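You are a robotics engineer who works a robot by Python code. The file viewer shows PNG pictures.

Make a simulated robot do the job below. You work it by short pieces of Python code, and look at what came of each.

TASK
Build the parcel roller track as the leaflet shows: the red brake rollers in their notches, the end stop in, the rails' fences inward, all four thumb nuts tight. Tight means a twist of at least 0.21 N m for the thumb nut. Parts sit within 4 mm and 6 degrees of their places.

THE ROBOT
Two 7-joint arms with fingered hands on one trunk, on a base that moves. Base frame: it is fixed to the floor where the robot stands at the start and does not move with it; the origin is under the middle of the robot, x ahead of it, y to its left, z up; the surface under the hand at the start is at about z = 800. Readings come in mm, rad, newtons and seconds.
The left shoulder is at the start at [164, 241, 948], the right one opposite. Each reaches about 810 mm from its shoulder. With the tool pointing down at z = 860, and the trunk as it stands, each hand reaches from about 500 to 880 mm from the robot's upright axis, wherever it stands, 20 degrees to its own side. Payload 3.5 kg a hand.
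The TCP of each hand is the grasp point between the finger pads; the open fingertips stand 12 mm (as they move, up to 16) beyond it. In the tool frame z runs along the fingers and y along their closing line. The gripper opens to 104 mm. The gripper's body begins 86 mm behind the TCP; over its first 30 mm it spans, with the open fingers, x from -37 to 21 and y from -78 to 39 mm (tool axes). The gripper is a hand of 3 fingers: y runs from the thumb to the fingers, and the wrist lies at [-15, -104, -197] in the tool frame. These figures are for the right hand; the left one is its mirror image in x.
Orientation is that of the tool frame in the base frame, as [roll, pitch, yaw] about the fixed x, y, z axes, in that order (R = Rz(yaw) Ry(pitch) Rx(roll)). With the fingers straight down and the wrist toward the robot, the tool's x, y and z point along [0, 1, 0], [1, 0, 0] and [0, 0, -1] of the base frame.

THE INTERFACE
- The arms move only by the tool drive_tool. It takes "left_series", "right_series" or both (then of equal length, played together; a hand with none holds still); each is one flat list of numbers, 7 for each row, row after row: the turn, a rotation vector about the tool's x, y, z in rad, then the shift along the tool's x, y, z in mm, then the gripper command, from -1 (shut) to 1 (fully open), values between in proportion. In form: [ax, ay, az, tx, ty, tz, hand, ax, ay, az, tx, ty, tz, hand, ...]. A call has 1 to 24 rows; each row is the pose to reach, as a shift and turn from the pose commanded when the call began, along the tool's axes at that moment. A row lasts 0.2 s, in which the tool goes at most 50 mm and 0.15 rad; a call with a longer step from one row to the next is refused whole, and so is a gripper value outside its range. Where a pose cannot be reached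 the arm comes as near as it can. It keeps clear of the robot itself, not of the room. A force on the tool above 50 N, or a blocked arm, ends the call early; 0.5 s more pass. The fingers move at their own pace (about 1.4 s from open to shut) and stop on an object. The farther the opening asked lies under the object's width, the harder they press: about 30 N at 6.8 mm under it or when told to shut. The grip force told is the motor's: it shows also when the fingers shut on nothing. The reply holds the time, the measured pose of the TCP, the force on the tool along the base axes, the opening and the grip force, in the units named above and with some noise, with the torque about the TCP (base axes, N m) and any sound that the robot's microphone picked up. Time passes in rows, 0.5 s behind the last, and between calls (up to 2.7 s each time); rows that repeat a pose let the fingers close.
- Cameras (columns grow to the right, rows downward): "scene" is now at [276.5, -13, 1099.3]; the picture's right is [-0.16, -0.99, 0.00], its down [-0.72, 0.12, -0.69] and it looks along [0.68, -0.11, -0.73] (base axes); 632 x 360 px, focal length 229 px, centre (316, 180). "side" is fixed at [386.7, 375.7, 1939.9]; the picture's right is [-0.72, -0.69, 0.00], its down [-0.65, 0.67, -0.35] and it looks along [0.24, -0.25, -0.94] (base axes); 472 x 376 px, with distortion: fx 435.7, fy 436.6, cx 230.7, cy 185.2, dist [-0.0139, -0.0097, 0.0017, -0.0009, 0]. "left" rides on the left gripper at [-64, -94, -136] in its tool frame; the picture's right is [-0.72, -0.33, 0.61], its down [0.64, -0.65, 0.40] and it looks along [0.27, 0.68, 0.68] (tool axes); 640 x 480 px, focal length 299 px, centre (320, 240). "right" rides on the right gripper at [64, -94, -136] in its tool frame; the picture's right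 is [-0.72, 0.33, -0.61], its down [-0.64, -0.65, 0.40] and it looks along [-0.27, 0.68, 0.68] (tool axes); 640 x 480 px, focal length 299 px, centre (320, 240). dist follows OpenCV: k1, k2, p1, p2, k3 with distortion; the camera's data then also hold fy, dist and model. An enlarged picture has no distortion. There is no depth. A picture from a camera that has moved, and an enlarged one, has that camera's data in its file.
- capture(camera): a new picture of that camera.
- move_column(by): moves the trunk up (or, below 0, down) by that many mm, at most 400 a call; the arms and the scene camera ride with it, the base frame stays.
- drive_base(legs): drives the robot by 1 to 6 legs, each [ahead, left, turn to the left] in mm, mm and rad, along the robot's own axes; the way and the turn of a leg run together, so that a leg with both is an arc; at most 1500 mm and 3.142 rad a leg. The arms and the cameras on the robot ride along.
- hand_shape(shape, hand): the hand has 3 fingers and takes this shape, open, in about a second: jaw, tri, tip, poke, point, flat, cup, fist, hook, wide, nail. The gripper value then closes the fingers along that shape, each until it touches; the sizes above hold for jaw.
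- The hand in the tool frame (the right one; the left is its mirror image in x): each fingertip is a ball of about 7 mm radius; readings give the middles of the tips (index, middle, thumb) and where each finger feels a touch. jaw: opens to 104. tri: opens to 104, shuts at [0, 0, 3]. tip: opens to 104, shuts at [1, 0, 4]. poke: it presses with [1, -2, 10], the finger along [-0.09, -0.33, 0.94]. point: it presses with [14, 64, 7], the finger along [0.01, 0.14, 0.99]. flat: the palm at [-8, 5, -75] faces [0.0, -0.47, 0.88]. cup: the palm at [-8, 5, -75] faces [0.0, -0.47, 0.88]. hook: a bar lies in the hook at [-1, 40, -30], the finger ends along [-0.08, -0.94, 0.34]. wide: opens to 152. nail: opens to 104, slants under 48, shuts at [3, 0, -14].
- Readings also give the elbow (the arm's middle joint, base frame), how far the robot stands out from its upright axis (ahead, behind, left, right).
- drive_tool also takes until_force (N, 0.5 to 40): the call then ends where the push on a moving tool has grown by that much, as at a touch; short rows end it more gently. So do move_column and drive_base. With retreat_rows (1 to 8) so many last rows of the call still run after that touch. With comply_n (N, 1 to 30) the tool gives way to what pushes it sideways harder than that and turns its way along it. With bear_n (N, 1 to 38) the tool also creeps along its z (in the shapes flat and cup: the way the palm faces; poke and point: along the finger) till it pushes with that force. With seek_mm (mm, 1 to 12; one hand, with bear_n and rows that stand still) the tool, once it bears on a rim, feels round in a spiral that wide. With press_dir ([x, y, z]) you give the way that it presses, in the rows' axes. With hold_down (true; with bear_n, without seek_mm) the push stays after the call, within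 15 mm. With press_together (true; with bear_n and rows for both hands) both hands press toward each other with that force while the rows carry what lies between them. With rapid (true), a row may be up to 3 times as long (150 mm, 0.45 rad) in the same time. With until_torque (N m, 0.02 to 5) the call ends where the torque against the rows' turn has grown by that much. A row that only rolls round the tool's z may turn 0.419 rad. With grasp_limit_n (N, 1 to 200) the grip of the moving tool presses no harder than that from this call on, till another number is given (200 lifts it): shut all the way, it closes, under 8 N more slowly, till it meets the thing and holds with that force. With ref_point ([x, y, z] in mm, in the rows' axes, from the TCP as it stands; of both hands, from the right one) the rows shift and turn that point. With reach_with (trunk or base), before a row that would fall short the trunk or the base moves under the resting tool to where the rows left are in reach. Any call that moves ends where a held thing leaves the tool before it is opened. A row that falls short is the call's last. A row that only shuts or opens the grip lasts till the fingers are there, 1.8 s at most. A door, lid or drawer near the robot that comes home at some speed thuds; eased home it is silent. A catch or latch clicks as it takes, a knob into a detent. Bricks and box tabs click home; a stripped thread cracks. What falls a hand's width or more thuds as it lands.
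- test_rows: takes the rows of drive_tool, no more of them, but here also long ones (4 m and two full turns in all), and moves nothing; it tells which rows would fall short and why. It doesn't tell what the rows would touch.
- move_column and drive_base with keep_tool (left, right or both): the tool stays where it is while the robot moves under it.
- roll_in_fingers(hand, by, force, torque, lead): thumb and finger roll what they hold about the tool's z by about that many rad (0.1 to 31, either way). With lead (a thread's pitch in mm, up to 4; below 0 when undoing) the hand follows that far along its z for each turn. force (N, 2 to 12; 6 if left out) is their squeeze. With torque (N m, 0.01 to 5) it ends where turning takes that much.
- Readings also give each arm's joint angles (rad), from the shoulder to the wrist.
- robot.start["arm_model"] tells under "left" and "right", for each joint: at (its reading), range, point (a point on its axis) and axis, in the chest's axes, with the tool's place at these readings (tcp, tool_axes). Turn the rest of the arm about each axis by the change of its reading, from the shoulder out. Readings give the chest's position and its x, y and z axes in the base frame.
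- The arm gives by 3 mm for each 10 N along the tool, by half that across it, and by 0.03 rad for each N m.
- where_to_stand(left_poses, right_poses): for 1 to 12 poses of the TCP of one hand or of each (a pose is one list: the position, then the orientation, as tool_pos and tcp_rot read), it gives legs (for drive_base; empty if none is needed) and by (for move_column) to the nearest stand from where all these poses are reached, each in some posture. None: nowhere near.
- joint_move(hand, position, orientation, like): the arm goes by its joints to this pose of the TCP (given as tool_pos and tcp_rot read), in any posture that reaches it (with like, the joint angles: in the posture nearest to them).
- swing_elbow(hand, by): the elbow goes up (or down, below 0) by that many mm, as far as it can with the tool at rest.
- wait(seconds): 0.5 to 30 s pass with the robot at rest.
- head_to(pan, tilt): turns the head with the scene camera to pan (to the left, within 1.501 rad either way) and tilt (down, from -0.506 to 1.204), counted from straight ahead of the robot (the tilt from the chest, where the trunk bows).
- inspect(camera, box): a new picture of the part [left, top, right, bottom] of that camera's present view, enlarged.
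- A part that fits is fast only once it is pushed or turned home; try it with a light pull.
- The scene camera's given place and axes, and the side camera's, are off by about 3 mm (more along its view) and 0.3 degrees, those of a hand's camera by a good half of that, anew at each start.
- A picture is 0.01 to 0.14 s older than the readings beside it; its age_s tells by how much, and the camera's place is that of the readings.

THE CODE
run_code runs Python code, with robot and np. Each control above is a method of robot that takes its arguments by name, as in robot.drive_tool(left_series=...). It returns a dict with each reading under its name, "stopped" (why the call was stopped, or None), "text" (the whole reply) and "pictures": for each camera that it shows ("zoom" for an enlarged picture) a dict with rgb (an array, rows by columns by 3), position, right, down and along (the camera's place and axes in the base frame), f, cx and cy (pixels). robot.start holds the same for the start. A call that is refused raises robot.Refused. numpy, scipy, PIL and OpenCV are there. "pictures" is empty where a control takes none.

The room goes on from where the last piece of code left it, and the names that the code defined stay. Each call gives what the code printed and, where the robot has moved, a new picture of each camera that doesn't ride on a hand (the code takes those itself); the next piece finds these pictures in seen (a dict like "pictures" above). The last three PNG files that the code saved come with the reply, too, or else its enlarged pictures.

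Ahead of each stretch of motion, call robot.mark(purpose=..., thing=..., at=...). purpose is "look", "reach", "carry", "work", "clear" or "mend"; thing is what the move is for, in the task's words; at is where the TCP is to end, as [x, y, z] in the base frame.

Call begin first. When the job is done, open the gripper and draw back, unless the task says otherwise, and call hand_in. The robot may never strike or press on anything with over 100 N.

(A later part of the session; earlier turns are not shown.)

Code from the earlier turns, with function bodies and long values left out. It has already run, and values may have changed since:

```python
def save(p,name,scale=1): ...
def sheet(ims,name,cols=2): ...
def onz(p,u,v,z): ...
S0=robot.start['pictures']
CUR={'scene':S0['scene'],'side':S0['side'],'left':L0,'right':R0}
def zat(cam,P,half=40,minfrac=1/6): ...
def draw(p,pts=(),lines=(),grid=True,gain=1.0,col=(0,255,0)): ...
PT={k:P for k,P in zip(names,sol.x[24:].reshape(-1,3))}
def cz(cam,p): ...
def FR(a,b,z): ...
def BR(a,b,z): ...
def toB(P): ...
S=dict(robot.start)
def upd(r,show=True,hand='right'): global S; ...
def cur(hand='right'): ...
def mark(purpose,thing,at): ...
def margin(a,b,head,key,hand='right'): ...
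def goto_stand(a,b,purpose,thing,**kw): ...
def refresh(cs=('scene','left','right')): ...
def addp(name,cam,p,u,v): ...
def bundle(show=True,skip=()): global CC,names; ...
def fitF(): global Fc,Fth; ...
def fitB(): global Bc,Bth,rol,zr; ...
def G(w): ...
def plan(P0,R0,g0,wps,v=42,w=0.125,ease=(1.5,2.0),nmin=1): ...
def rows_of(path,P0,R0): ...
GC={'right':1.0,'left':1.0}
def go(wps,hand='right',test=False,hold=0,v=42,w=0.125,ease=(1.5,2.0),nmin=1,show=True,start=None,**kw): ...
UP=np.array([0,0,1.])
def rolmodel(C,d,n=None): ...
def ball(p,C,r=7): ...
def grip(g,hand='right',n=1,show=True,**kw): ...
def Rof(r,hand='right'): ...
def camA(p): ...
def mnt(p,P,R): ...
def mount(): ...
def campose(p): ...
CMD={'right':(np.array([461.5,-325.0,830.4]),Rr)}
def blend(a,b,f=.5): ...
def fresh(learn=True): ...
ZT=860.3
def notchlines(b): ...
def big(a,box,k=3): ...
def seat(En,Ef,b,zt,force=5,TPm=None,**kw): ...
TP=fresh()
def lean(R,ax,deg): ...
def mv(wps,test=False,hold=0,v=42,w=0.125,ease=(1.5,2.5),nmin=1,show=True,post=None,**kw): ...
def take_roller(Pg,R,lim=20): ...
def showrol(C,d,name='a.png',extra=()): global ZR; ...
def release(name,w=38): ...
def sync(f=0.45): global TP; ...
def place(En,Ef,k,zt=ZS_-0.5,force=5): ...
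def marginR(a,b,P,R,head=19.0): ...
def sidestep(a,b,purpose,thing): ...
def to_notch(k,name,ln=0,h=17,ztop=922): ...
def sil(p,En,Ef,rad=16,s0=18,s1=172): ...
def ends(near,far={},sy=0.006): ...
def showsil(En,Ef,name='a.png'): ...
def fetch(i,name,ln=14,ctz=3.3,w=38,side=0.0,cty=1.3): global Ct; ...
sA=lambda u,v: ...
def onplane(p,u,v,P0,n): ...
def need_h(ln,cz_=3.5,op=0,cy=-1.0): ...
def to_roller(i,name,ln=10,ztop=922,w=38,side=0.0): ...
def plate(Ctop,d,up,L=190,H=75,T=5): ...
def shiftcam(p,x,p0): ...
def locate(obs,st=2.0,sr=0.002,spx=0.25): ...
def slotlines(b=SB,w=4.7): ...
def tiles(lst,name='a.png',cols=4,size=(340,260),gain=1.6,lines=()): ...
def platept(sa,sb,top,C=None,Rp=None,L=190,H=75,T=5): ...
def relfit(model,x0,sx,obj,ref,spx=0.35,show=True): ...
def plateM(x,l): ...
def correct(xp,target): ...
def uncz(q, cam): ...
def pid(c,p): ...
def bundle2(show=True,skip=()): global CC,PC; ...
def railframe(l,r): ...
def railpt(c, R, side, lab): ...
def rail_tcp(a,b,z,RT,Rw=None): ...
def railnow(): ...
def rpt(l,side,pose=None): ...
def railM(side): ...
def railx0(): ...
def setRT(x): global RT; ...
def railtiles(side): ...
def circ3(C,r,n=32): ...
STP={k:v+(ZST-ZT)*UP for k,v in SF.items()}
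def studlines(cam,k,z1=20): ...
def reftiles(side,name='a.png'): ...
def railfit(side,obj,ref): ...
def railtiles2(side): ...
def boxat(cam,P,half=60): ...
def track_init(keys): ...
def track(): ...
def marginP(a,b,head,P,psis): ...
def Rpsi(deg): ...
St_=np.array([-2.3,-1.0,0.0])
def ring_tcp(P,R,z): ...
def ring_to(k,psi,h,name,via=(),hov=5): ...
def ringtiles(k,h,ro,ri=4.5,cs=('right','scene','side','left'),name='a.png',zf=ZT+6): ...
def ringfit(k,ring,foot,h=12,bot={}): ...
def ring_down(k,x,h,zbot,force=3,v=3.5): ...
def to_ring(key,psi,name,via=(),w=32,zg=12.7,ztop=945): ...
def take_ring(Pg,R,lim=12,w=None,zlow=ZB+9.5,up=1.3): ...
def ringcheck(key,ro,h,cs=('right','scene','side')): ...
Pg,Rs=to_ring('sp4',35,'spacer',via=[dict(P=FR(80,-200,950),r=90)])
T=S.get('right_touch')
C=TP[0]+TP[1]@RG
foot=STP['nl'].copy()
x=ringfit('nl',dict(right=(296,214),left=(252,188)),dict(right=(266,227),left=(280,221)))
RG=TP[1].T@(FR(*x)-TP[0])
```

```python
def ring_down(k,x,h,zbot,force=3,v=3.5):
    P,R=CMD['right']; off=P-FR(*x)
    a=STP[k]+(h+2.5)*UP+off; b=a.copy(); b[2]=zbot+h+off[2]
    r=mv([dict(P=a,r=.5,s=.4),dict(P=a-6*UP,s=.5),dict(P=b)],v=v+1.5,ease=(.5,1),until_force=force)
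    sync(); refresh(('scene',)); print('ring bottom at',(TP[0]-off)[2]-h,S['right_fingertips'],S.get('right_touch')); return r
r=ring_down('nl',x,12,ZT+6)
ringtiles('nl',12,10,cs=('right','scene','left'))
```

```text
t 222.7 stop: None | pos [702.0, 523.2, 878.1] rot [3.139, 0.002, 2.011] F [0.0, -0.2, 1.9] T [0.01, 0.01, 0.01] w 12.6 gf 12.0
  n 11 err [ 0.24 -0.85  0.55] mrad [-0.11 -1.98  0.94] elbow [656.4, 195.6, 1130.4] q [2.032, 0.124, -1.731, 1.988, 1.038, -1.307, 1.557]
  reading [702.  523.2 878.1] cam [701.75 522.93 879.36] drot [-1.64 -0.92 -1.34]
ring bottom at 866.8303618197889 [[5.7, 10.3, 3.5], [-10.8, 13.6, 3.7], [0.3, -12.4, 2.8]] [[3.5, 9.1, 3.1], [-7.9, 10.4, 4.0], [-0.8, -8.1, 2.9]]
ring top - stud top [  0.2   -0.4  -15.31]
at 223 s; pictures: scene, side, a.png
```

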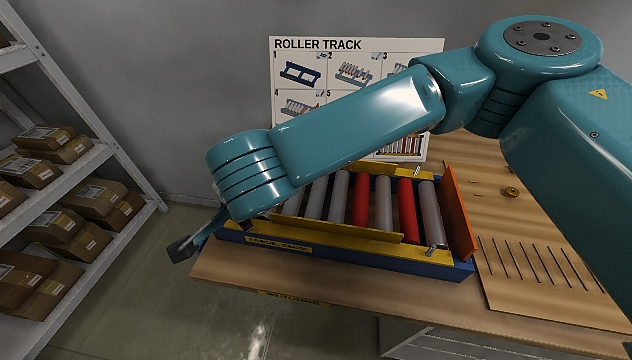

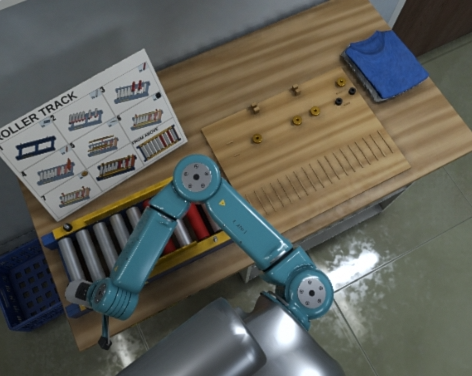

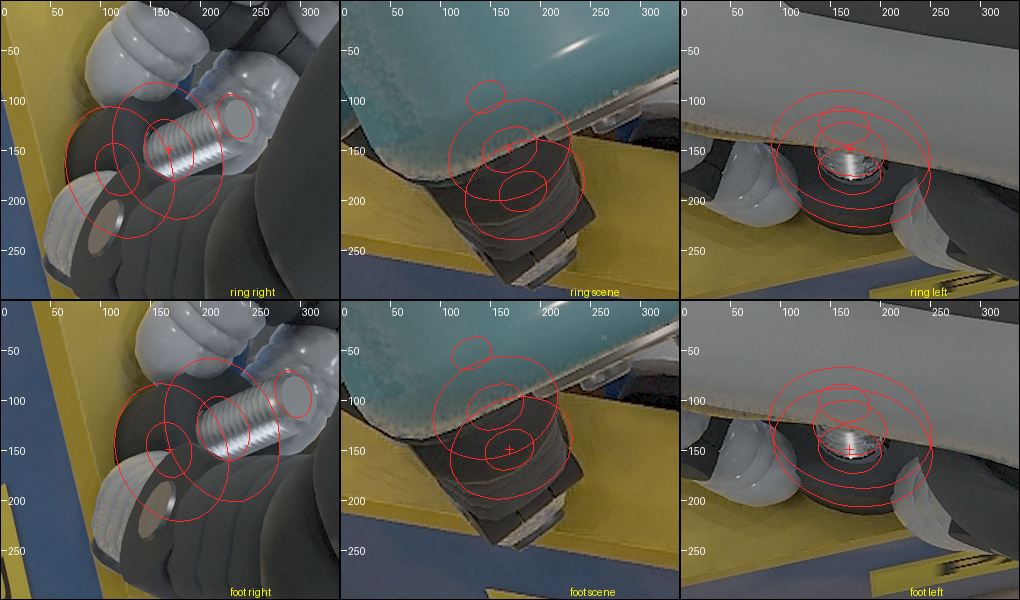

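```python
for st in [(-380,230,19),(-380,180,19),(-380,130,19),(-410,180,19),(-350,150,19)]:
    print(st)
    for k in ['stud_nr','stud_fr']: print('  ',k,np.array(marginP(*st,PT[k],[-30,0,20,40,60])))
    for k in ['sp3','nut4','sp2','nut3']: print('  ',k,np.array(marginP(*st,PT[k],[0,30,60,90])))
```

```text
(-380, 230, 19)
   stud_nr [0.32 0.34 0.25 0.2  0.21]
   stud_fr [0.27 0.43 0.58 0.74 0.85]
   sp3 [ 0.83  0.35 -0.2  -0.42]
   nut4 [ 0.58  0.13 -0.03 -0.67]
   sp2 [ 0.79  0.79  0.25 -0.24]
   nut3 [0.62 0.81 0.66 0.15]
(-380, 180, 19)
   stud_nr [0.26 0.34 0.41 0.37 0.37]
   stud_fr [0.26 0.44 0.58 0.74 0.77]
   sp3 [ 0.85  0.66  0.11 -0.37]
   nut4 [ 0.84  0.41 -0.14 -0.34]
   sp2 [0.67 0.88 0.52 0.02]
   nut3 [0.55 0.71 0.87 0.34]
(-380, 130, 19)
   stud_nr [0.12 0.3  0.42 0.53 0.55]
   stud_fr [-0.12  0.35  0.54  0.59  0.48]
   sp3 [ 0.73  0.93  0.39 -0.12]
   nut4 [ 0.89  0.65  0.11 -0.38]
   sp2 [0.58 0.76 0.76 0.24]
   nut3 [0.51 0.64 0.89 0.5 ]
(-410, 180, 19)
   stud_nr [0.27 0.34 0.42 0.43 0.45]
   stud_fr [0.08 0.47 0.63 0.67 0.52]
   sp3 [ 0.85  0.41 -0.13 -0.35]
   nut4 [ 0.57  0.15 -0.38 -0.6 ]
   sp2 [ 0.8   0.8   0.26 -0.24]
   nut3 [0.68 0.85 0.6  0.06]
(-350, 150, 19)
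   stud_nr [0.14 0.3  0.4  0.42 0.4 ]
   stud_fr [0.22 0.41 0.55 0.71 0.76]
   sp3 [0.65 0.85 0.53 0.04]
   nut4 [ 0.79  0.82  0.28 -0.23]
   sp2 [0.49 0.68 0.77 0.43]
   nut3 [0.4  0.54 0.78 0.72]
at 223 s; pictures: none, as the robot has not moved
```

```python
sd=cz('side',S0['side'])
for u,v in [(341,55),(360,80),(379,102)]: print('shirts',toB(onz(sd,u,v,810)))
for u,v in [(347,52),(383,97)]: print('shirts top',toB(onz(sd,u,v,835)))
release('spacer',28)
P0=CMD['right'][0]
mark('clear','spacer',FR(-50,120,955))
r=mv([dict(P=[P0[0],P0[1],945],r=35,s=.7),dict(P=FR(-45,130,955),R=Rpsi(55))])
r=sidestep(-375,165,'reach','spacer')
z=cz('scene',zat('scene',FR(0,0,866),140)); save(draw(z,gain=1.6,grid=False),'b.png',2); save(CUR['left'],'c.png')
tiles([(k,'scene',PT[k],5) for k in ['sp2','sp3','nut3','nut4']]+[(k,'scene',STP[k],5) for k in ['nr','fr','nl','fl']])
```

```text
shirts [ 409.11 -266.2   810.  ]
shirts [ 304.25 -268.62  810.  ]
shirts [ 213.03 -276.87  810.  ]
shirts top [ 396.64 -273.29  835.  ]
shirts top [ 212.61 -281.36  835.  ]
t 224.3 stop: None | pos [701.1, 524.1, 877.8] rot [3.139, 0.002, 2.01] F [0.2, -0.6, 0.9] T [0.04, -0.02, -0.01] w 30.8 gf 0.0
  tips [[5.6, 24.4, 4.9], [-10.9, 21.4, 4.1], [0.9, -22.1, 3.7]]
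t 225.8 stop: None | pos [743.7, 475.6, 954.9] rot [3.141, 0.001, 2.183] F [0.8, 0.2, 0.4] T [0.01, -0.03, 0.02] w 27.5 gf 0.1
  n 6 err [ 1.31  0.86 -0.1 ] mrad [-0.48 -1.06 -1.62] elbow [637.1, 123.6, 1153.4] q [2.107, 0.36, -1.599, 1.944, 1.279, -1.197, 1.084]
t 228.1 stop: None | pos [631.9, 211.7, 954.7] rot [3.14, 0.0, 2.175] F [-0.2, -0.7, -0.6] T [-0.01, -0.02, -0.01] w 27.5 gf 0.1
[-111.64 -262.49    0.  ] [135.8, 181.2, -0.003] [138.66 180.01   0.  ]
  reading [631.9 211.7 954.7] cam [632.31 212.97 954.7 ] drot [-0.59  0.76  1.3 ]
at 228 s; pictures: scene, side, b.png, c.png, a.png
```

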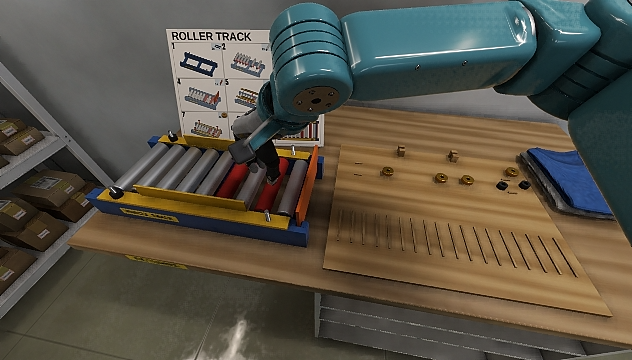

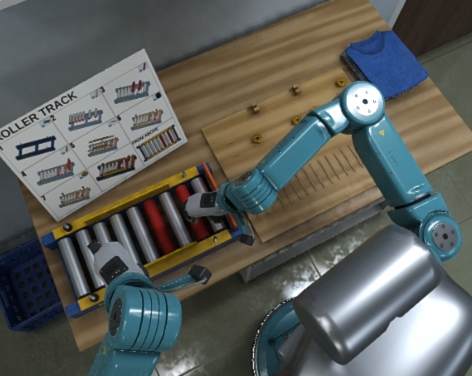

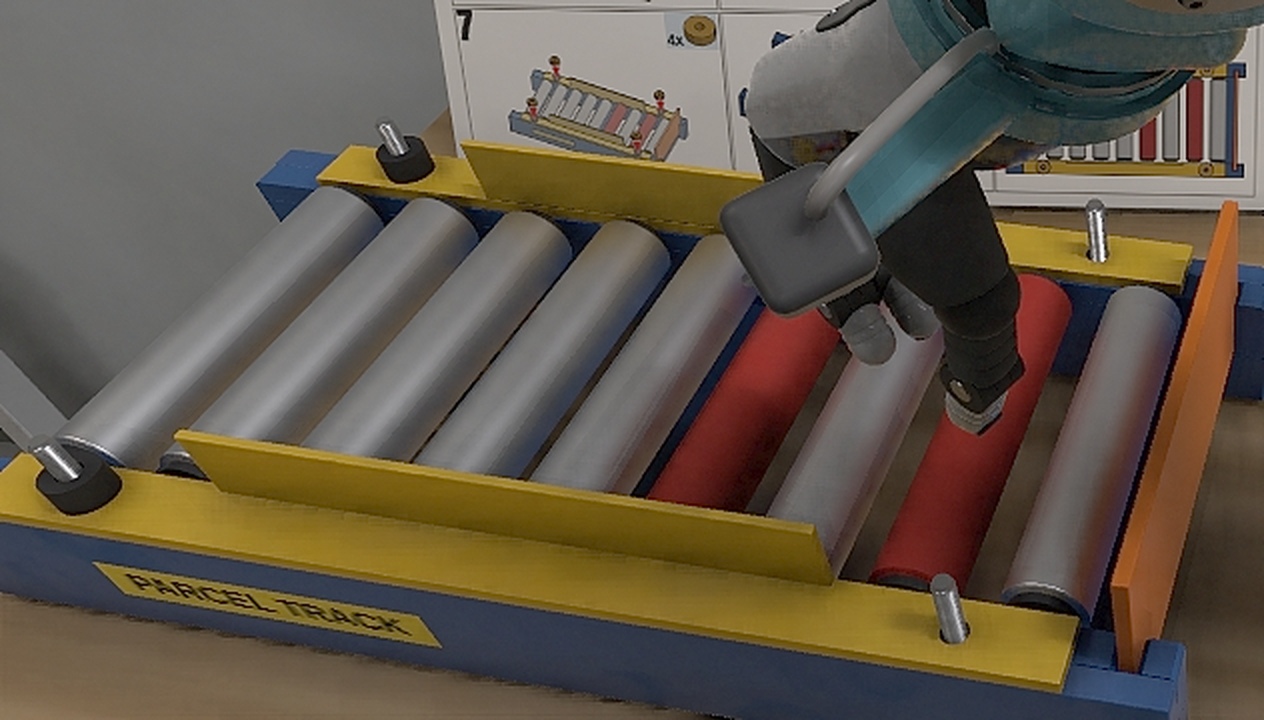

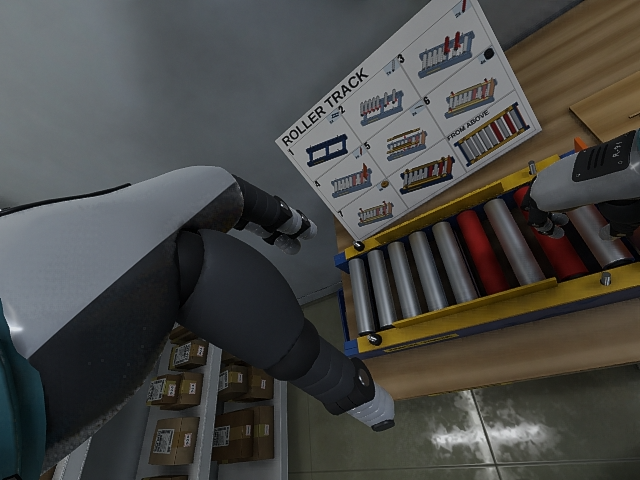

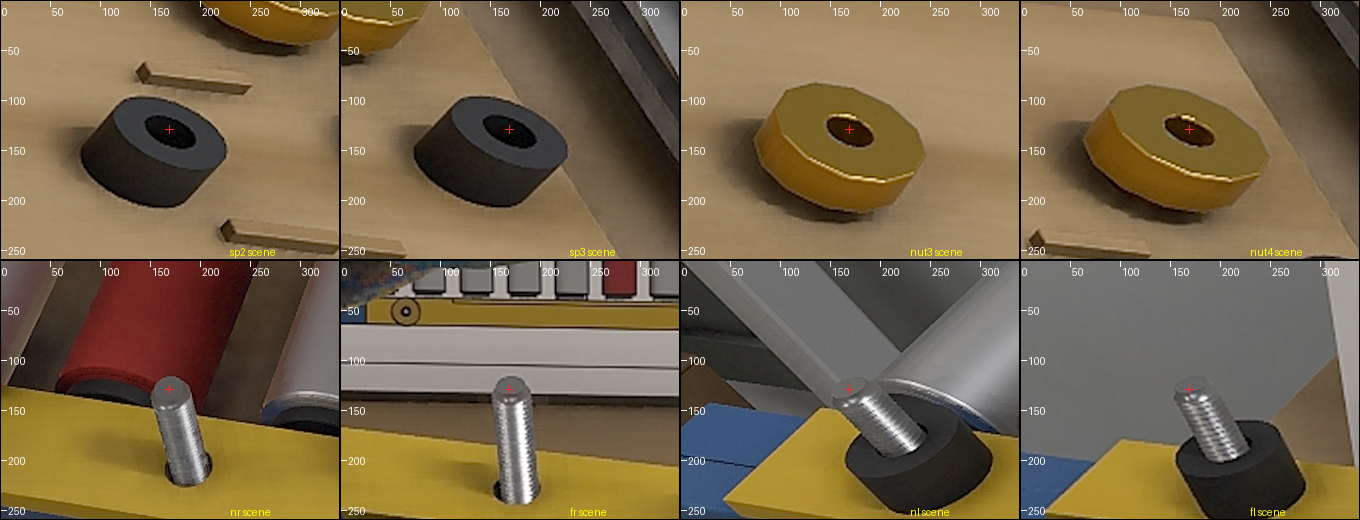

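```python
Pg,Rs=to_ring('sp2',72,'spacer',w=30)
ringcheck('sp2',10,12)
def ring_in_tool(key):
    global RG
    RG=TP[1].T@(PT[key]-TP[0]); t=np.array(S['right_fingertips']); 
    RG[0]=-2.8; RG[1]=((t[0,1]+t[1,1])/2+t[2,1])/2+0.8; print('RG',RG)
def held(lo=8,hi=15):
    T=S.get('right_touch'); return T is not None and all(t is not None for t in T) and lo<S['right_grip_width']<hi
take_ring(Pg,Rs)
if held():
    ring_in_tool('sp2'); ring_to('fr',30,12,'spacer'); ringtiles('fr',12,10,name='b.png')
```

```text
t 232.3 stop: None | pos [635.2, -341.2, 851.0] rot [-3.14, 0.0, 2.478] F [0.6, -0.1, 0.5] T [0.02, 0.02, 0.02] w 28.8 gf 0.2
  n 18 err [-1.44 -0.56  1.7 ] mrad [-1.26  0.98 -3.33] elbow [316.6, -355.8, 1068.8] q [1.822, 1.435, -1.649, 1.255, 2.199, -1.223, -1.225]
  reading [ 635.2 -341.2  851. ] cam [ 635.75 -342.24  849.65] drot [-0.29 -1.67  0.24]
[-2.4  -0.28 29.26]
t 234.6 stop: stopped in row 8 (right hand): the force on the tool changed by as much as was asked; the commanded pose now lies on the row's line, as far along as the tool got | pos [636.9, -340.7, 820.3] rot [-3.141, 0.0, 2.478] F [-0.2, -0.6, -0.9] T [-0.01, -0.02, 0.01] w 29.7 gf 0.0
  n 8 err [ 0.26 -0.06  2.2 ] mrad [-0.47  0.36 -3.33] elbow [319.2, -353.2, 1062.8] q [1.742, 1.415, -1.662, 1.234, 2.241, -1.152, -1.283]
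  >> stopped in row 8 (right hand): the force on the tool changed by as much as was asked; the commanded pose now lies on the row's line, as far along as the tool got
t 236.3 stop: None | pos [637.5, -339.9, 821.1] rot [-3.14, 0.0, 2.478] F [-0.4, 0.8, -0.6] T [0.02, 0.01, 0.0] w 13.1 gf 8.6
  n 2 err [ 0.86  0.74 -0.5 ] mrad [-1.26  0.98 -3.33] elbow [319.2, -353.2, 1062.8] q [1.744, 1.415, -1.66, 1.236, 2.238, -1.155, -1.281]
  tips [[5.5, 11.5, 3.5], [-11.3, 11.8, 5.1], [-0.3, -14.5, 2.7]] [[2.9, 8.6, 4.2], [-8.4, 8.7, 4.7], [-1.3, -8.5, 4.0]]
  reading [ 637.5 -339.9  821.1] cam [ 637.6  -340.3   822.16] drot [-0.46 -0.68  3.52]
RG [-2.8  -0.62  1.12]
t 240.8 stop: None | pos [775.8, 157.5, 911.7] rot [-3.142, -0.004, 1.754] F [-0.4, 0.0, -0.3] T [0.01, 0.04, -0.02] w 10.8 gf 12.6
  n 20 err [-0.38  1.27 -0.57] mrad [4.01 0.32 5.71] elbow [537.8, -123.2, 1123.6] q [2.0, 0.302, -1.689, 1.484, 1.175, -1.185, 1.112]
  tips [[5.5, 11.5, 3.5], [-11.3, 11.8, 5.1], [-0.3, -14.5, 2.7]] [[1.9, 8.2, 4.2], [-7.6, 8.5, 4.1], [-1.0, -8.6, 3.4]]
  reading [775.8 157.5 911.7] cam [775.66 156.71 913.17] drot [ 0.62  1.23 -1.14]
ring top - stud top [-0.32  0.31 17.07]
at 241 s; pictures: scene, side, a.png, b.png
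```

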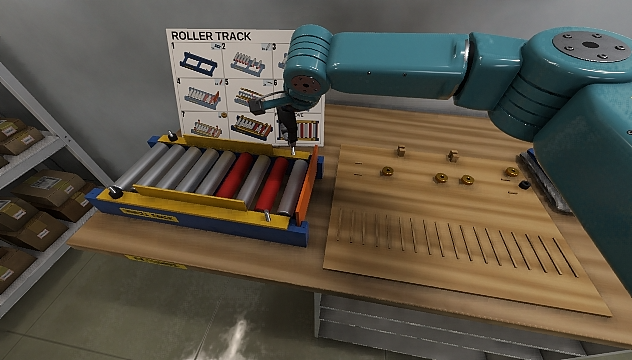

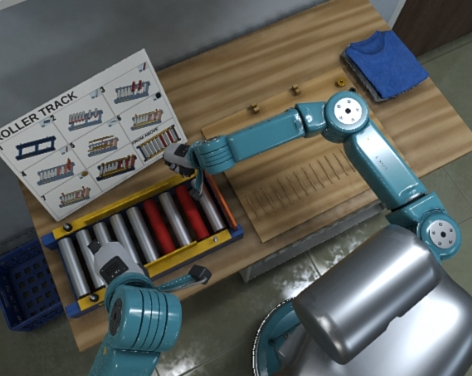

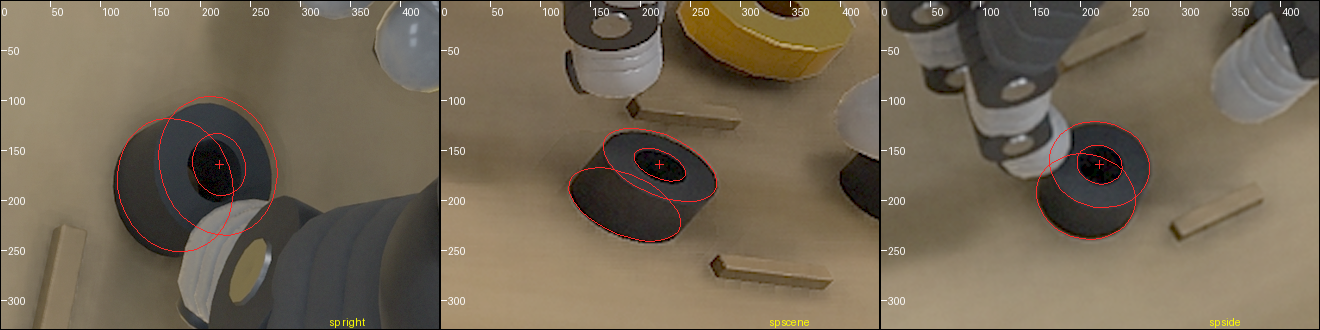

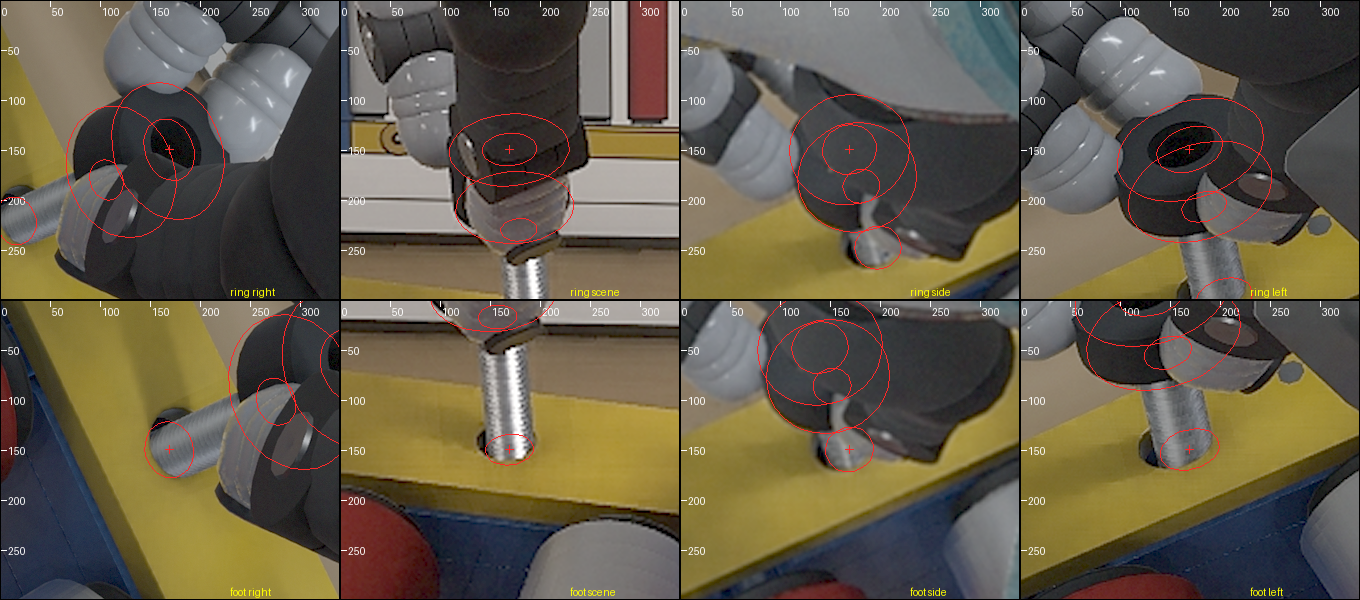

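```python
x=ringfit('fr',dict(right=(176,149),left=(161,145)),dict(right=(173,149),left=(162,147),scene=(169,147),side=(168,149)),bot=dict(side=(177,177)))
RG=TP[1].T@(FR(*x)-TP[0])
r=ring_down('fr',x,12,ZT+6)
ringtiles('fr',12,10,cs=('right','scene','left'))
```

```text
res {'ringri': [-0.1, -0.0], 'ringle': [0.1, 0.0], 'ringsi': [-0.1, -0.1], 'footri': [0.1, 0.0], 'footle': [-0.1, -0.0], 'footsc': [0.0, 0.0], 'footsi': [0.1, 0.1]}
x [95.2486, -160.6198, 911.8418] sd [0.5998, 0.2126, 0.8849]
{'left': [-0.8, -0.5, -0.6], 'right': [-0.1, 0.3, -0.5], 'scene': [-0.2, -0.0, -0.2], 'side': [-0.0, -0.1, 0.0]}
ring top - stud top [-0.45  0.28 17.69]
t 243.3 stop: None | pos [775.0, 156.9, 879.6] rot [-3.14, -0.002, 1.754] F [0.2, -0.9, -0.1] T [-0.03, 0.0, 0.02] w 11.3 gf 12.1
  n 10 err [-1.31  0.7   0.8 ] mrad [-0.26  1.5   3.4 ] elbow [540.5, -118.7, 1104.2] q [1.96, 0.3, -1.738, 1.492, 1.121, -1.134, 1.159]
  reading [775.  156.9 879.6] cam [774.65 156.24 879.42] drot [ 2.08  0.27 -1.75]
ring bottom at 866.6187486653138 [[7.2, 11.1, 3.3], [-11.3, 11.8, 5.1], [-0.3, -14.5, 2.7]] [[2.5, 8.3, 3.9], [-7.9, 9.3, 4.0], [-1.0, -8.4, 3.0]]
ring top - stud top [ -0.68  -0.07 -15.53]
at 243 s; pictures: scene, side, a.png
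```

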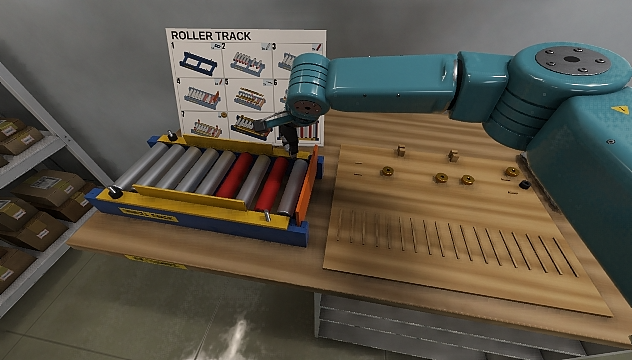

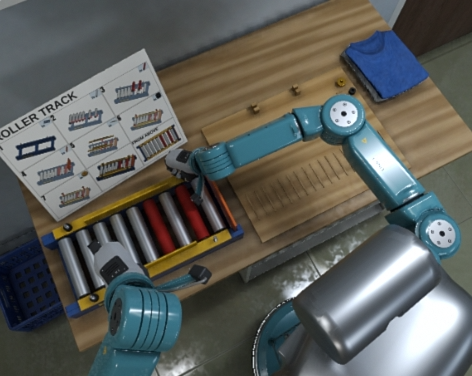

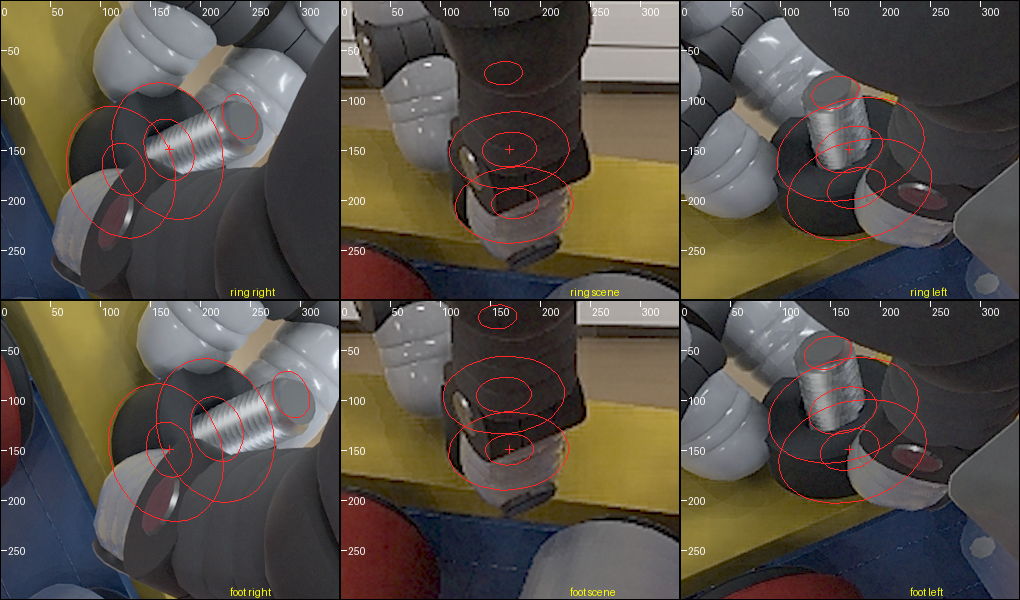

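```python
release('spacer',28)
Pg,Rs=to_ring('sp3',-35,'spacer',w=30)
ringcheck('sp3',10,12)
```

```text
t 244.5 stop: None | pos [774.9, 157.4, 879.8] rot [-3.14, -0.002, 1.754] F [0.2, -0.2, 0.3] T [0.01, -0.01, -0.01] w 26.9 gf 0.0
  tips [[6.8, 21.2, 4.1], [-10.9, 22.0, 4.4], [-0.5, -22.3, 2.8]]
t 248.9 stop: None | pos [633.8, -398.9, 851.7] rot [-3.14, 0.002, 0.613] F [0.9, 0.1, -0.6] T [-0.03, -0.02, 0.0] w 29.5 gf 0.1
  n 20 err [0.29 0.43 2.4 ] mrad [ 0.15  2.55 -0.83] elbow [281.0, -358.8, 1075.4] q [1.922, 1.536, -1.754, 1.775, 0.934, -1.278, 1.314]
  reading [ 633.8 -398.9  851.7] cam [ 632.77 -399.33  850.65] drot [ 0.43 -0.9  -0.19]
[-2.25 -0.84 29.68]
at 249 s; pictures: scene, side, a.png
```

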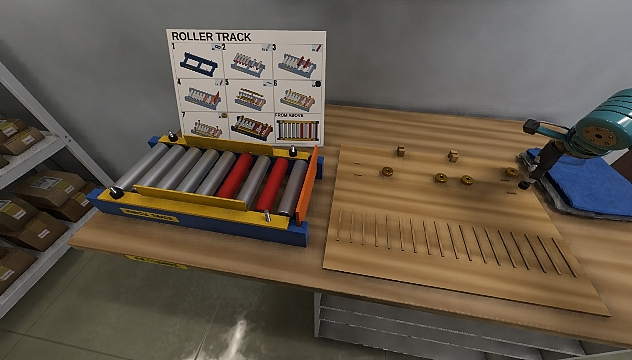

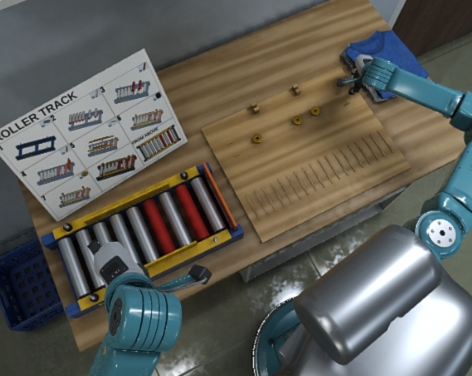

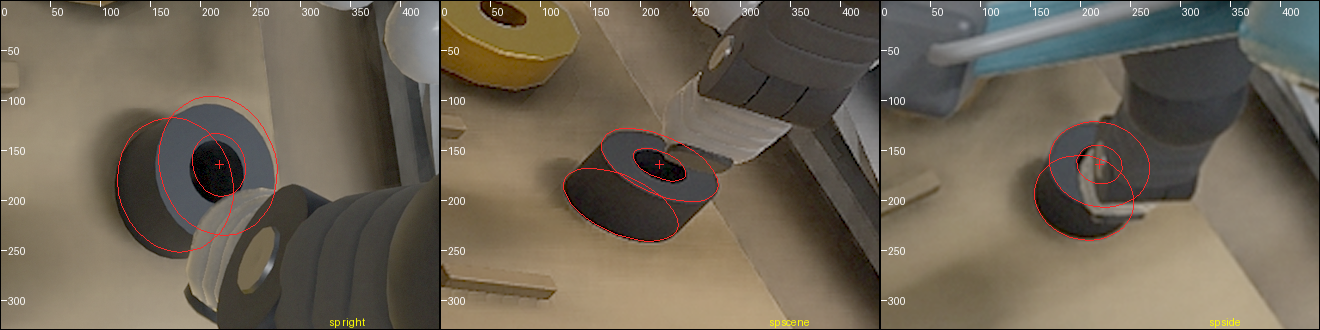

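```python
take_ring(Pg-0.5*Rs[:,1],Rs)
if held():
    ring_in_tool('sp3'); ring_to('nr',30,12,'spacer',via=[dict(P=BR(170,120,950),R=Rpsi(10),r=100)]); ringtiles('nr',12,10,name='b.png')
else: ringcheck('sp3',10,12)
```

```text
t 250.7 stop: None | pos [633.2, -398.6, 821.0] rot [3.141, 0.0, 0.613] F [-1.2, -0.5, 2.3] T [0.05, -0.04, 0.01] w 29.8 gf 0.1
  n 8 err [-0.02  0.32  2.9 ] mrad [-0.48 -0.34 -0.83] elbow [287.5, -357.4, 1070.2] q [1.857, 1.522, -1.787, 1.761, 0.894, -1.203, 1.379]
t 251.6 stop: None | pos [632.1, -397.9, 819.5] rot [3.141, 0.0, 0.613] F [-0.1, -0.1, 1.7] T [0.03, -0.05, -0.02] w 14.9 gf 0.1
  n 2 err [-1.12  1.02  0.1 ] mrad [-0.48 -0.34 -0.83] elbow [287.0, -356.7, 1068.0] q [1.855, 1.525, -1.785, 1.766, 0.894, -1.204, 1.379]
t 252.2 stop: None | pos [632.0, -398.0, 819.1] rot [-3.14, 0.002, 0.613] F [-0.7, -0.6, 0.3] T [-0.01, 0.01, -0.01] w 14.0 gf 12.1
  tips [[6.2, 12.1, 3.7], [-10.9, 11.9, 4.4], [0.1, -14.4, 1.7]]
  tips [[6.2, 12.1, 3.7], [-10.9, 11.9, 4.4], [0.1, -14.4, 1.7]] [[3.4, 8.7, 3.5], [-8.0, 8.8, 3.3], [-0.7, -8.9, 2.9]]
  reading [ 632.  -398.   819.1] cam [ 632.12 -399.19  821.22] drot [-0.03 -1.74 -0.87]
RG [-2.8  -0.4  -0.73]
t 257.3 stop: None | pos [595.3, 221.8, 908.3] rot [3.141, 0.001, 1.746] F [0.5, -0.2, -0.7] T [-0.02, -0.05, 0.0] w 13.1 gf 12.5
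  n 23 err [-0.61  0.68 -2.12] mrad [-0.88 -0.76 -2.29] elbow [543.1, -85.2, 1121.2] q [1.993, 0.183, -1.609, 2.047, 1.072, -1.569, 1.703]
  tips [[4.9, 11.9, 4.9], [-11.0, 11.8, 2.6], [0.1, -14.0, 1.7]] [[3.9, 9.1, 4.4], [-8.0, 7.7, 3.5], [-1.2, -8.6, 3.8]]
  reading [595.3 221.8 908.3] cam [594.95 221.41 908.08] drot [ 0.09 -1.55  1.97]
ring top - stud top [-0.41  0.09 16.  ]
at 257 s; pictures: scene, side, b.png
```

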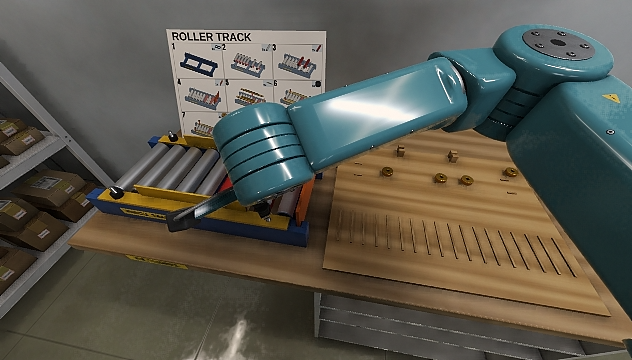

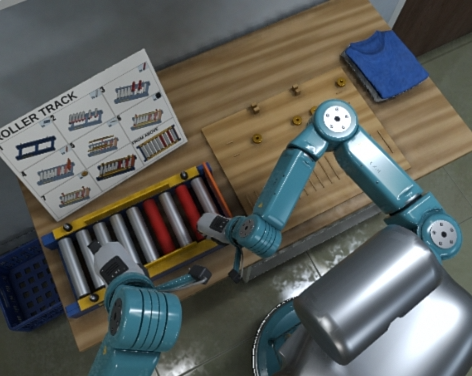

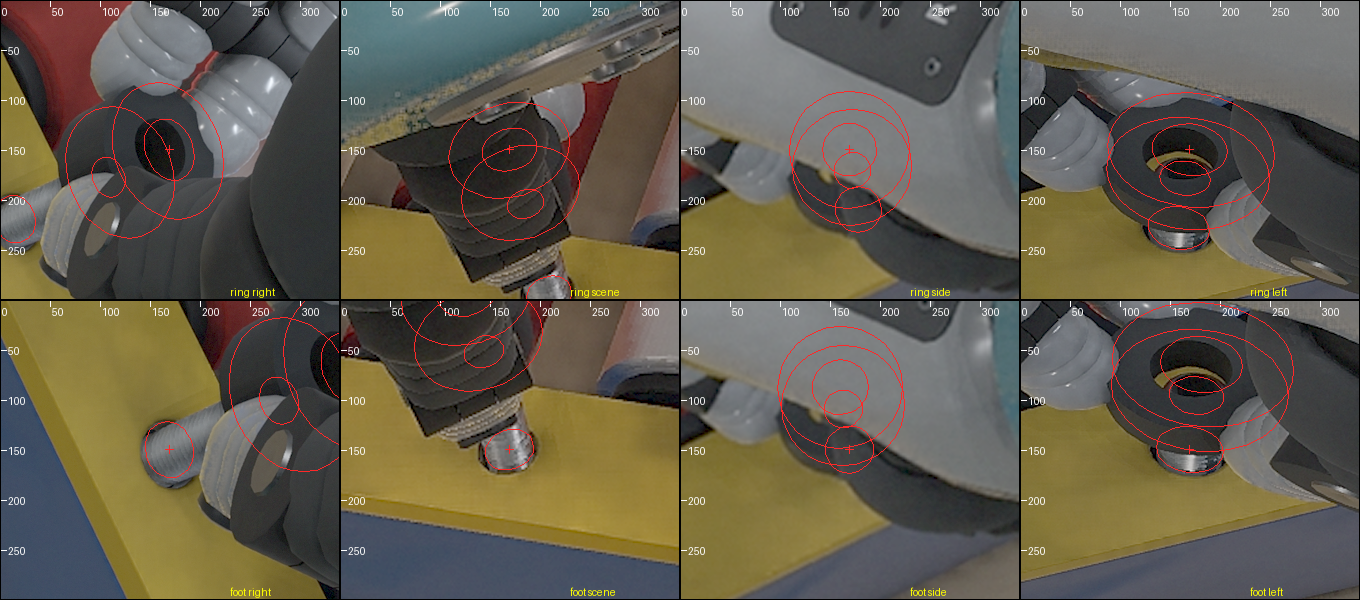

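```python
x=ringfit('nr',dict(right=(160,150),left=(160,152.5)),dict(right=(170,152),left=(168,149),scene=(168,151)))
RG=TP[1].T@(FR(*x)-TP[0])
r=ring_down('nr',x,12,ZT+6)
ringtiles('nr',12,10,cs=('right','scene','left'))
```

```text
res {'ringri': [0.1, -0.1], 'ringle': [0.0, 0.0], 'footri': [-0.1, 0.0], 'footle': [-0.0, -0.0], 'footsc': [0.0, -0.0]}
x [-95.8904, -159.9506, 908.5134] sd [0.4277, 0.2378, 0.9499]
{'left': [-0.2, -0.1, -0.1], 'right': [-0.1, 0.4, 0.7], 'scene': [0.1, -0.2, 0.1]}
ring top - stud top [-0.19  0.95 14.36]
t 260.1 stop: stopped in row 9 (right hand): the force on the tool changed by as much as was asked; the commanded pose now lies on the row's line, as far along as the tool got | pos [594.6, 221.8, 878.6] rot [3.141, 0.001, 1.748] F [-0.6, -0.4, 0.5] T [0.0, 0.0, -0.04] w 13.1 gf 11.5
  n 9 err [-0.81  1.42 -0.61] mrad [-0.5  -0.07  0.3 ] elbow [544.0, -84.5, 1109.6] q [1.962, 0.178, -1.674, 2.054, 1.009, -1.534, 1.74]
  >> stopped in row 9 (right hand): the force on the tool changed by as much as was asked; the commanded pose now lies on the row's line, as far along as the tool got
  reading [594.6 221.8 878.6] cam [596.14 221.42 878.5 ] drot [ 0.2  -1.74 -1.06]
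ring bottom at 865.6720520268675 [[4.8, 11.8, 3.4], [-11.0, 11.8, 2.6], [0.1, -14.0, 1.7]] [[4.6, 7.5, 2.4], [-7.8, 8.3, 2.0], [-0.1, -10.1, 3.6]]
ring top - stud top [ -0.89   1.1  -16.48]
at 260 s; pictures: scene, side, a.png
```

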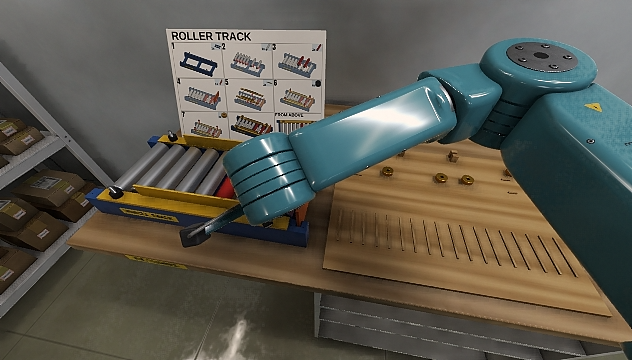

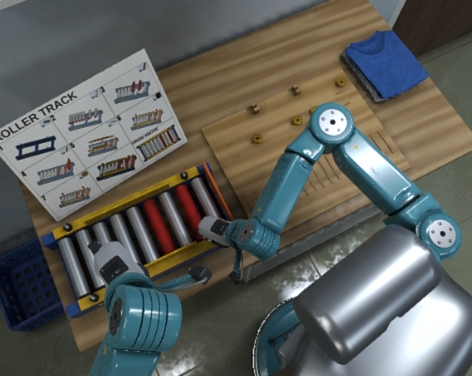

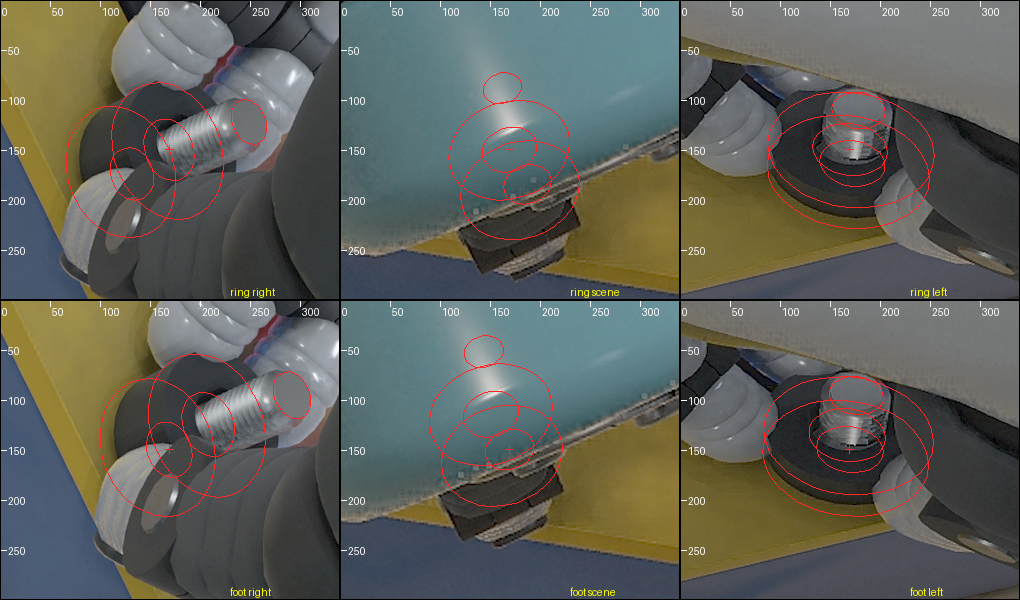

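```python
release('spacer',28)
Rn=Rpsi(25); P0=CMD['right'][0]
Pn=PT['nut3'].copy(); 
mark('reach','thumb nut',Pn)
r=mv([dict(P=[P0[0],P0[1],945],r=25,s=.7),dict(P=BR(180,130,948),g=0.3,r=90),dict(P=np.array([Pn[0],Pn[1],925]),R=Rn,g=1.0,r=35),dict(P=np.array([Pn[0],Pn[1],875]),s=.7)])
r=upd(robot.hand_shape(shape='tip',hand='right')); GC['right']=1.0
print(S['right_fingertips'],S['right_shape'])
sync(); refresh(('scene',))
C=PT['nut3']
def poly(C,r,ph,n=12):
    t=ph+np.linspace(0,2*np.pi,n+1); return np.array(C)+r*np.stack([np.cos(t),np.sin(t),0*t],1)
tiles([('sp','right',C,8),('sp','scene',C,7),('sp','side',C,5),('n4','right',PT['nut4'],8),('n4','scene',PT['nut4'],7),('n2','right',PT['nut2'],8)],lines=[circ3(C,14),circ3(C,4.2)],size=(440,330),cols=3,gain=1.8)
sheet([CUR['right'],zat('scene',TP[0],90)],'b.png')
```

```text
t 261.4 stop: None | pos [594.6, 222.0, 878.6] rot [3.141, 0.001, 1.748] F [0.0, -0.3, -0.3] T [0.01, 0.0, 0.02] w 28.7 gf 0.1
  tips [[6.2, 20.1, 3.4], [-10.8, 20.5, 3.6], [0.5, -22.8, 2.2]]
t 265.4 stop: None | pos [668.4, -268.3, 875.7] rot [-3.138, 0.003, 1.664] F [0.3, 0.2, -0.2] T [-0.01, -0.03, 0.05] w 98.0 gf 0.1
  n 18 err [ 2.01 -1.55  0.7 ] mrad [-3.32  3.3   2.97] elbow [293.4, -355.8, 1075.5] q [1.756, 1.503, -1.504, 1.847, 1.382, -0.953, 0.304]
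t 266.3 stop: None | pos [668.4, -268.3, 875.7] rot [-3.138, 0.003, 1.664] F [-0.6, 0.5, -0.6] T [0.01, 0.02, 0.02] w 92.1 gf 0.0
[[1.0, 59.2, 1.8], [-9.3, -3.3, -42.0], [0.9, -58.9, 1.6]] tip
  reading [ 668.4 -268.3  875.7] cam [ 667.24 -266.78  875.36] drot [ 0.49  0.76 -0.55]
at 266 s; pictures: scene, side, a.png, b.png
```

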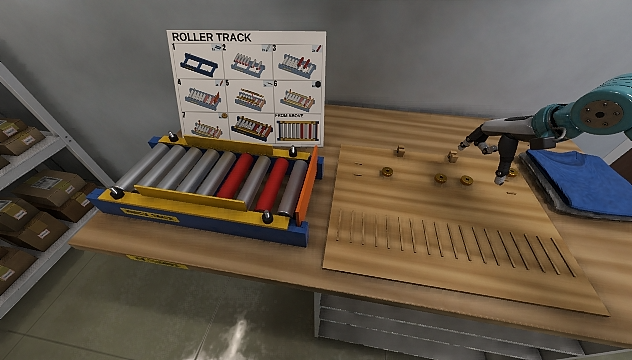

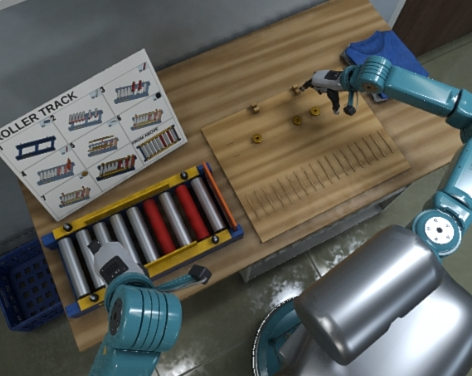

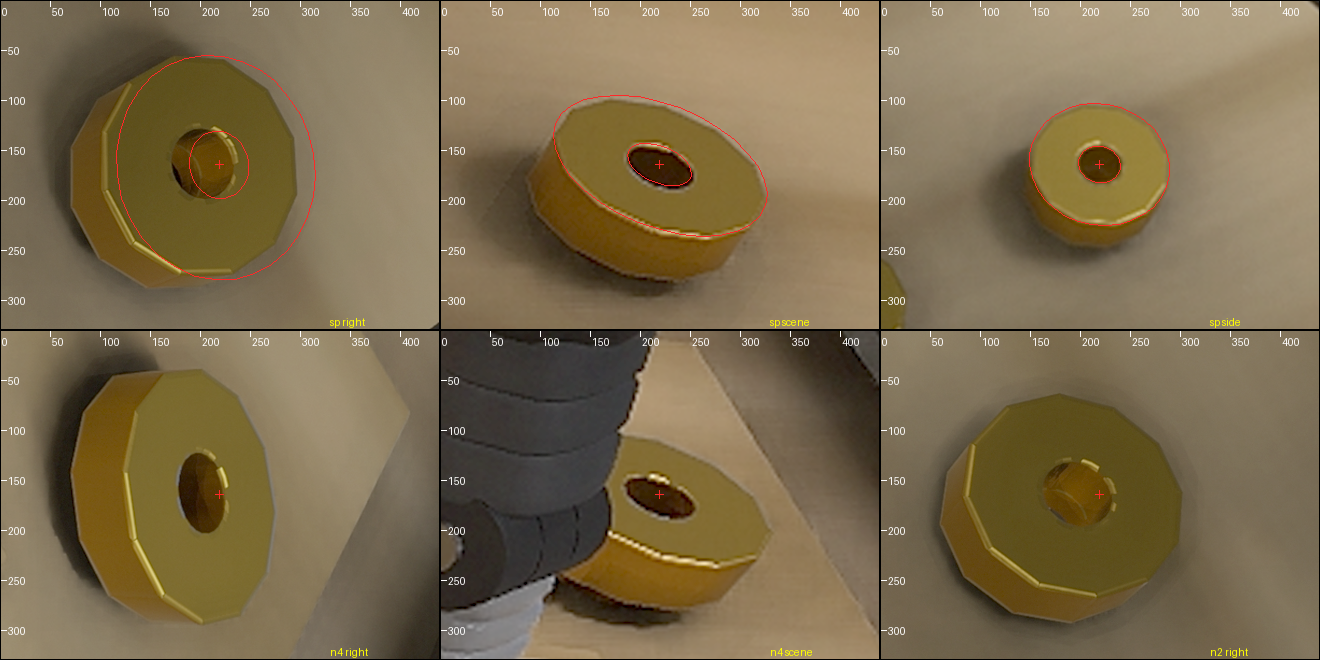

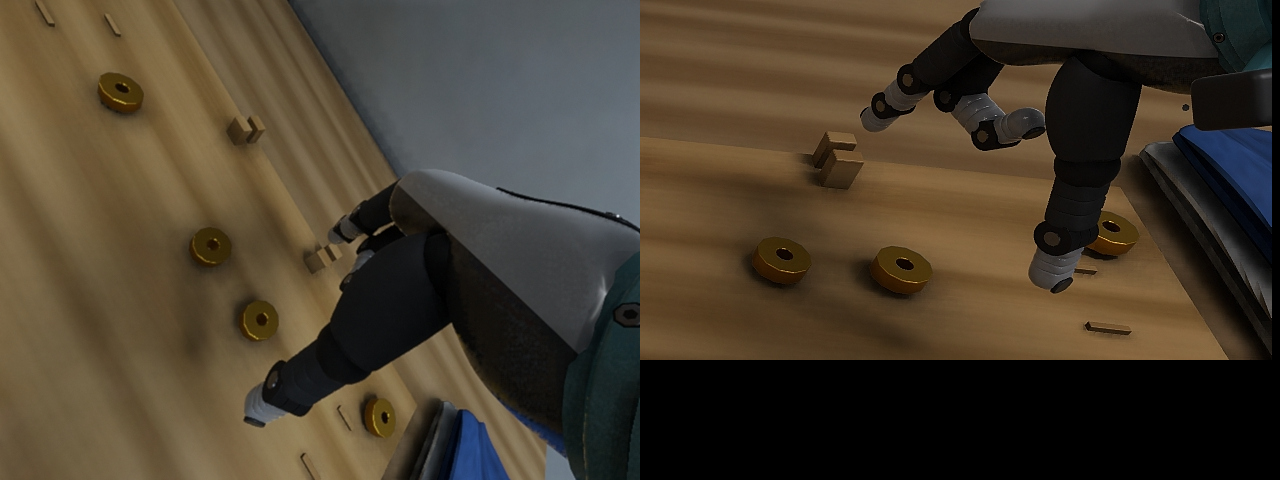

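```python
import inspect as _i
print(CMD,GC,TP,St_,RG)
print({k:np.round(v,1).tolist() for k,v in PT.items() if 'nut' in k}, {k:np.round(v,1).tolist() for k,v in STP.items()})
refresh(('scene','left','right','side'))
sheet([np.asarray(CUR[c]['rgb']) for c in ('scene','side','right','left')],'all.png',2)
```

```text
{'right': (array([ 667.03, -267.1 ,  875.24]), array([[-0.09,  1.  , -0.  ],
       [ 1.  ,  0.09, -0.  ],
       [-0.  , -0.  , -1.  ]]))} {'right': 1.0, 'left': 1.0} (array([ 667.03, -267.1 ,  875.24]), array([[-0.09,  1.  , -0.  ],
       [ 1.  ,  0.09, -0.  ],
       [-0.  , -0.  , -1.  ]])) [-2.3 -1.   0. ] [-2.16  0.22  0.91]
{'nut1': [727.9, -82.2, 822.7], 'nut2': [684.4, -206.8, 822.5], 'nut3': [666.4, -266.7, 822.7], 'nut4': [673.9, -398.9, 822.7]} {'fl': [885.2, 456.1, 894.2], 'fr': [776.1, 153.4, 894.2], 'nl': [705.2, 521.0, 894.2], 'nr': [596.0, 218.3, 894.2]}
at 266 s; pictures: all.png
```

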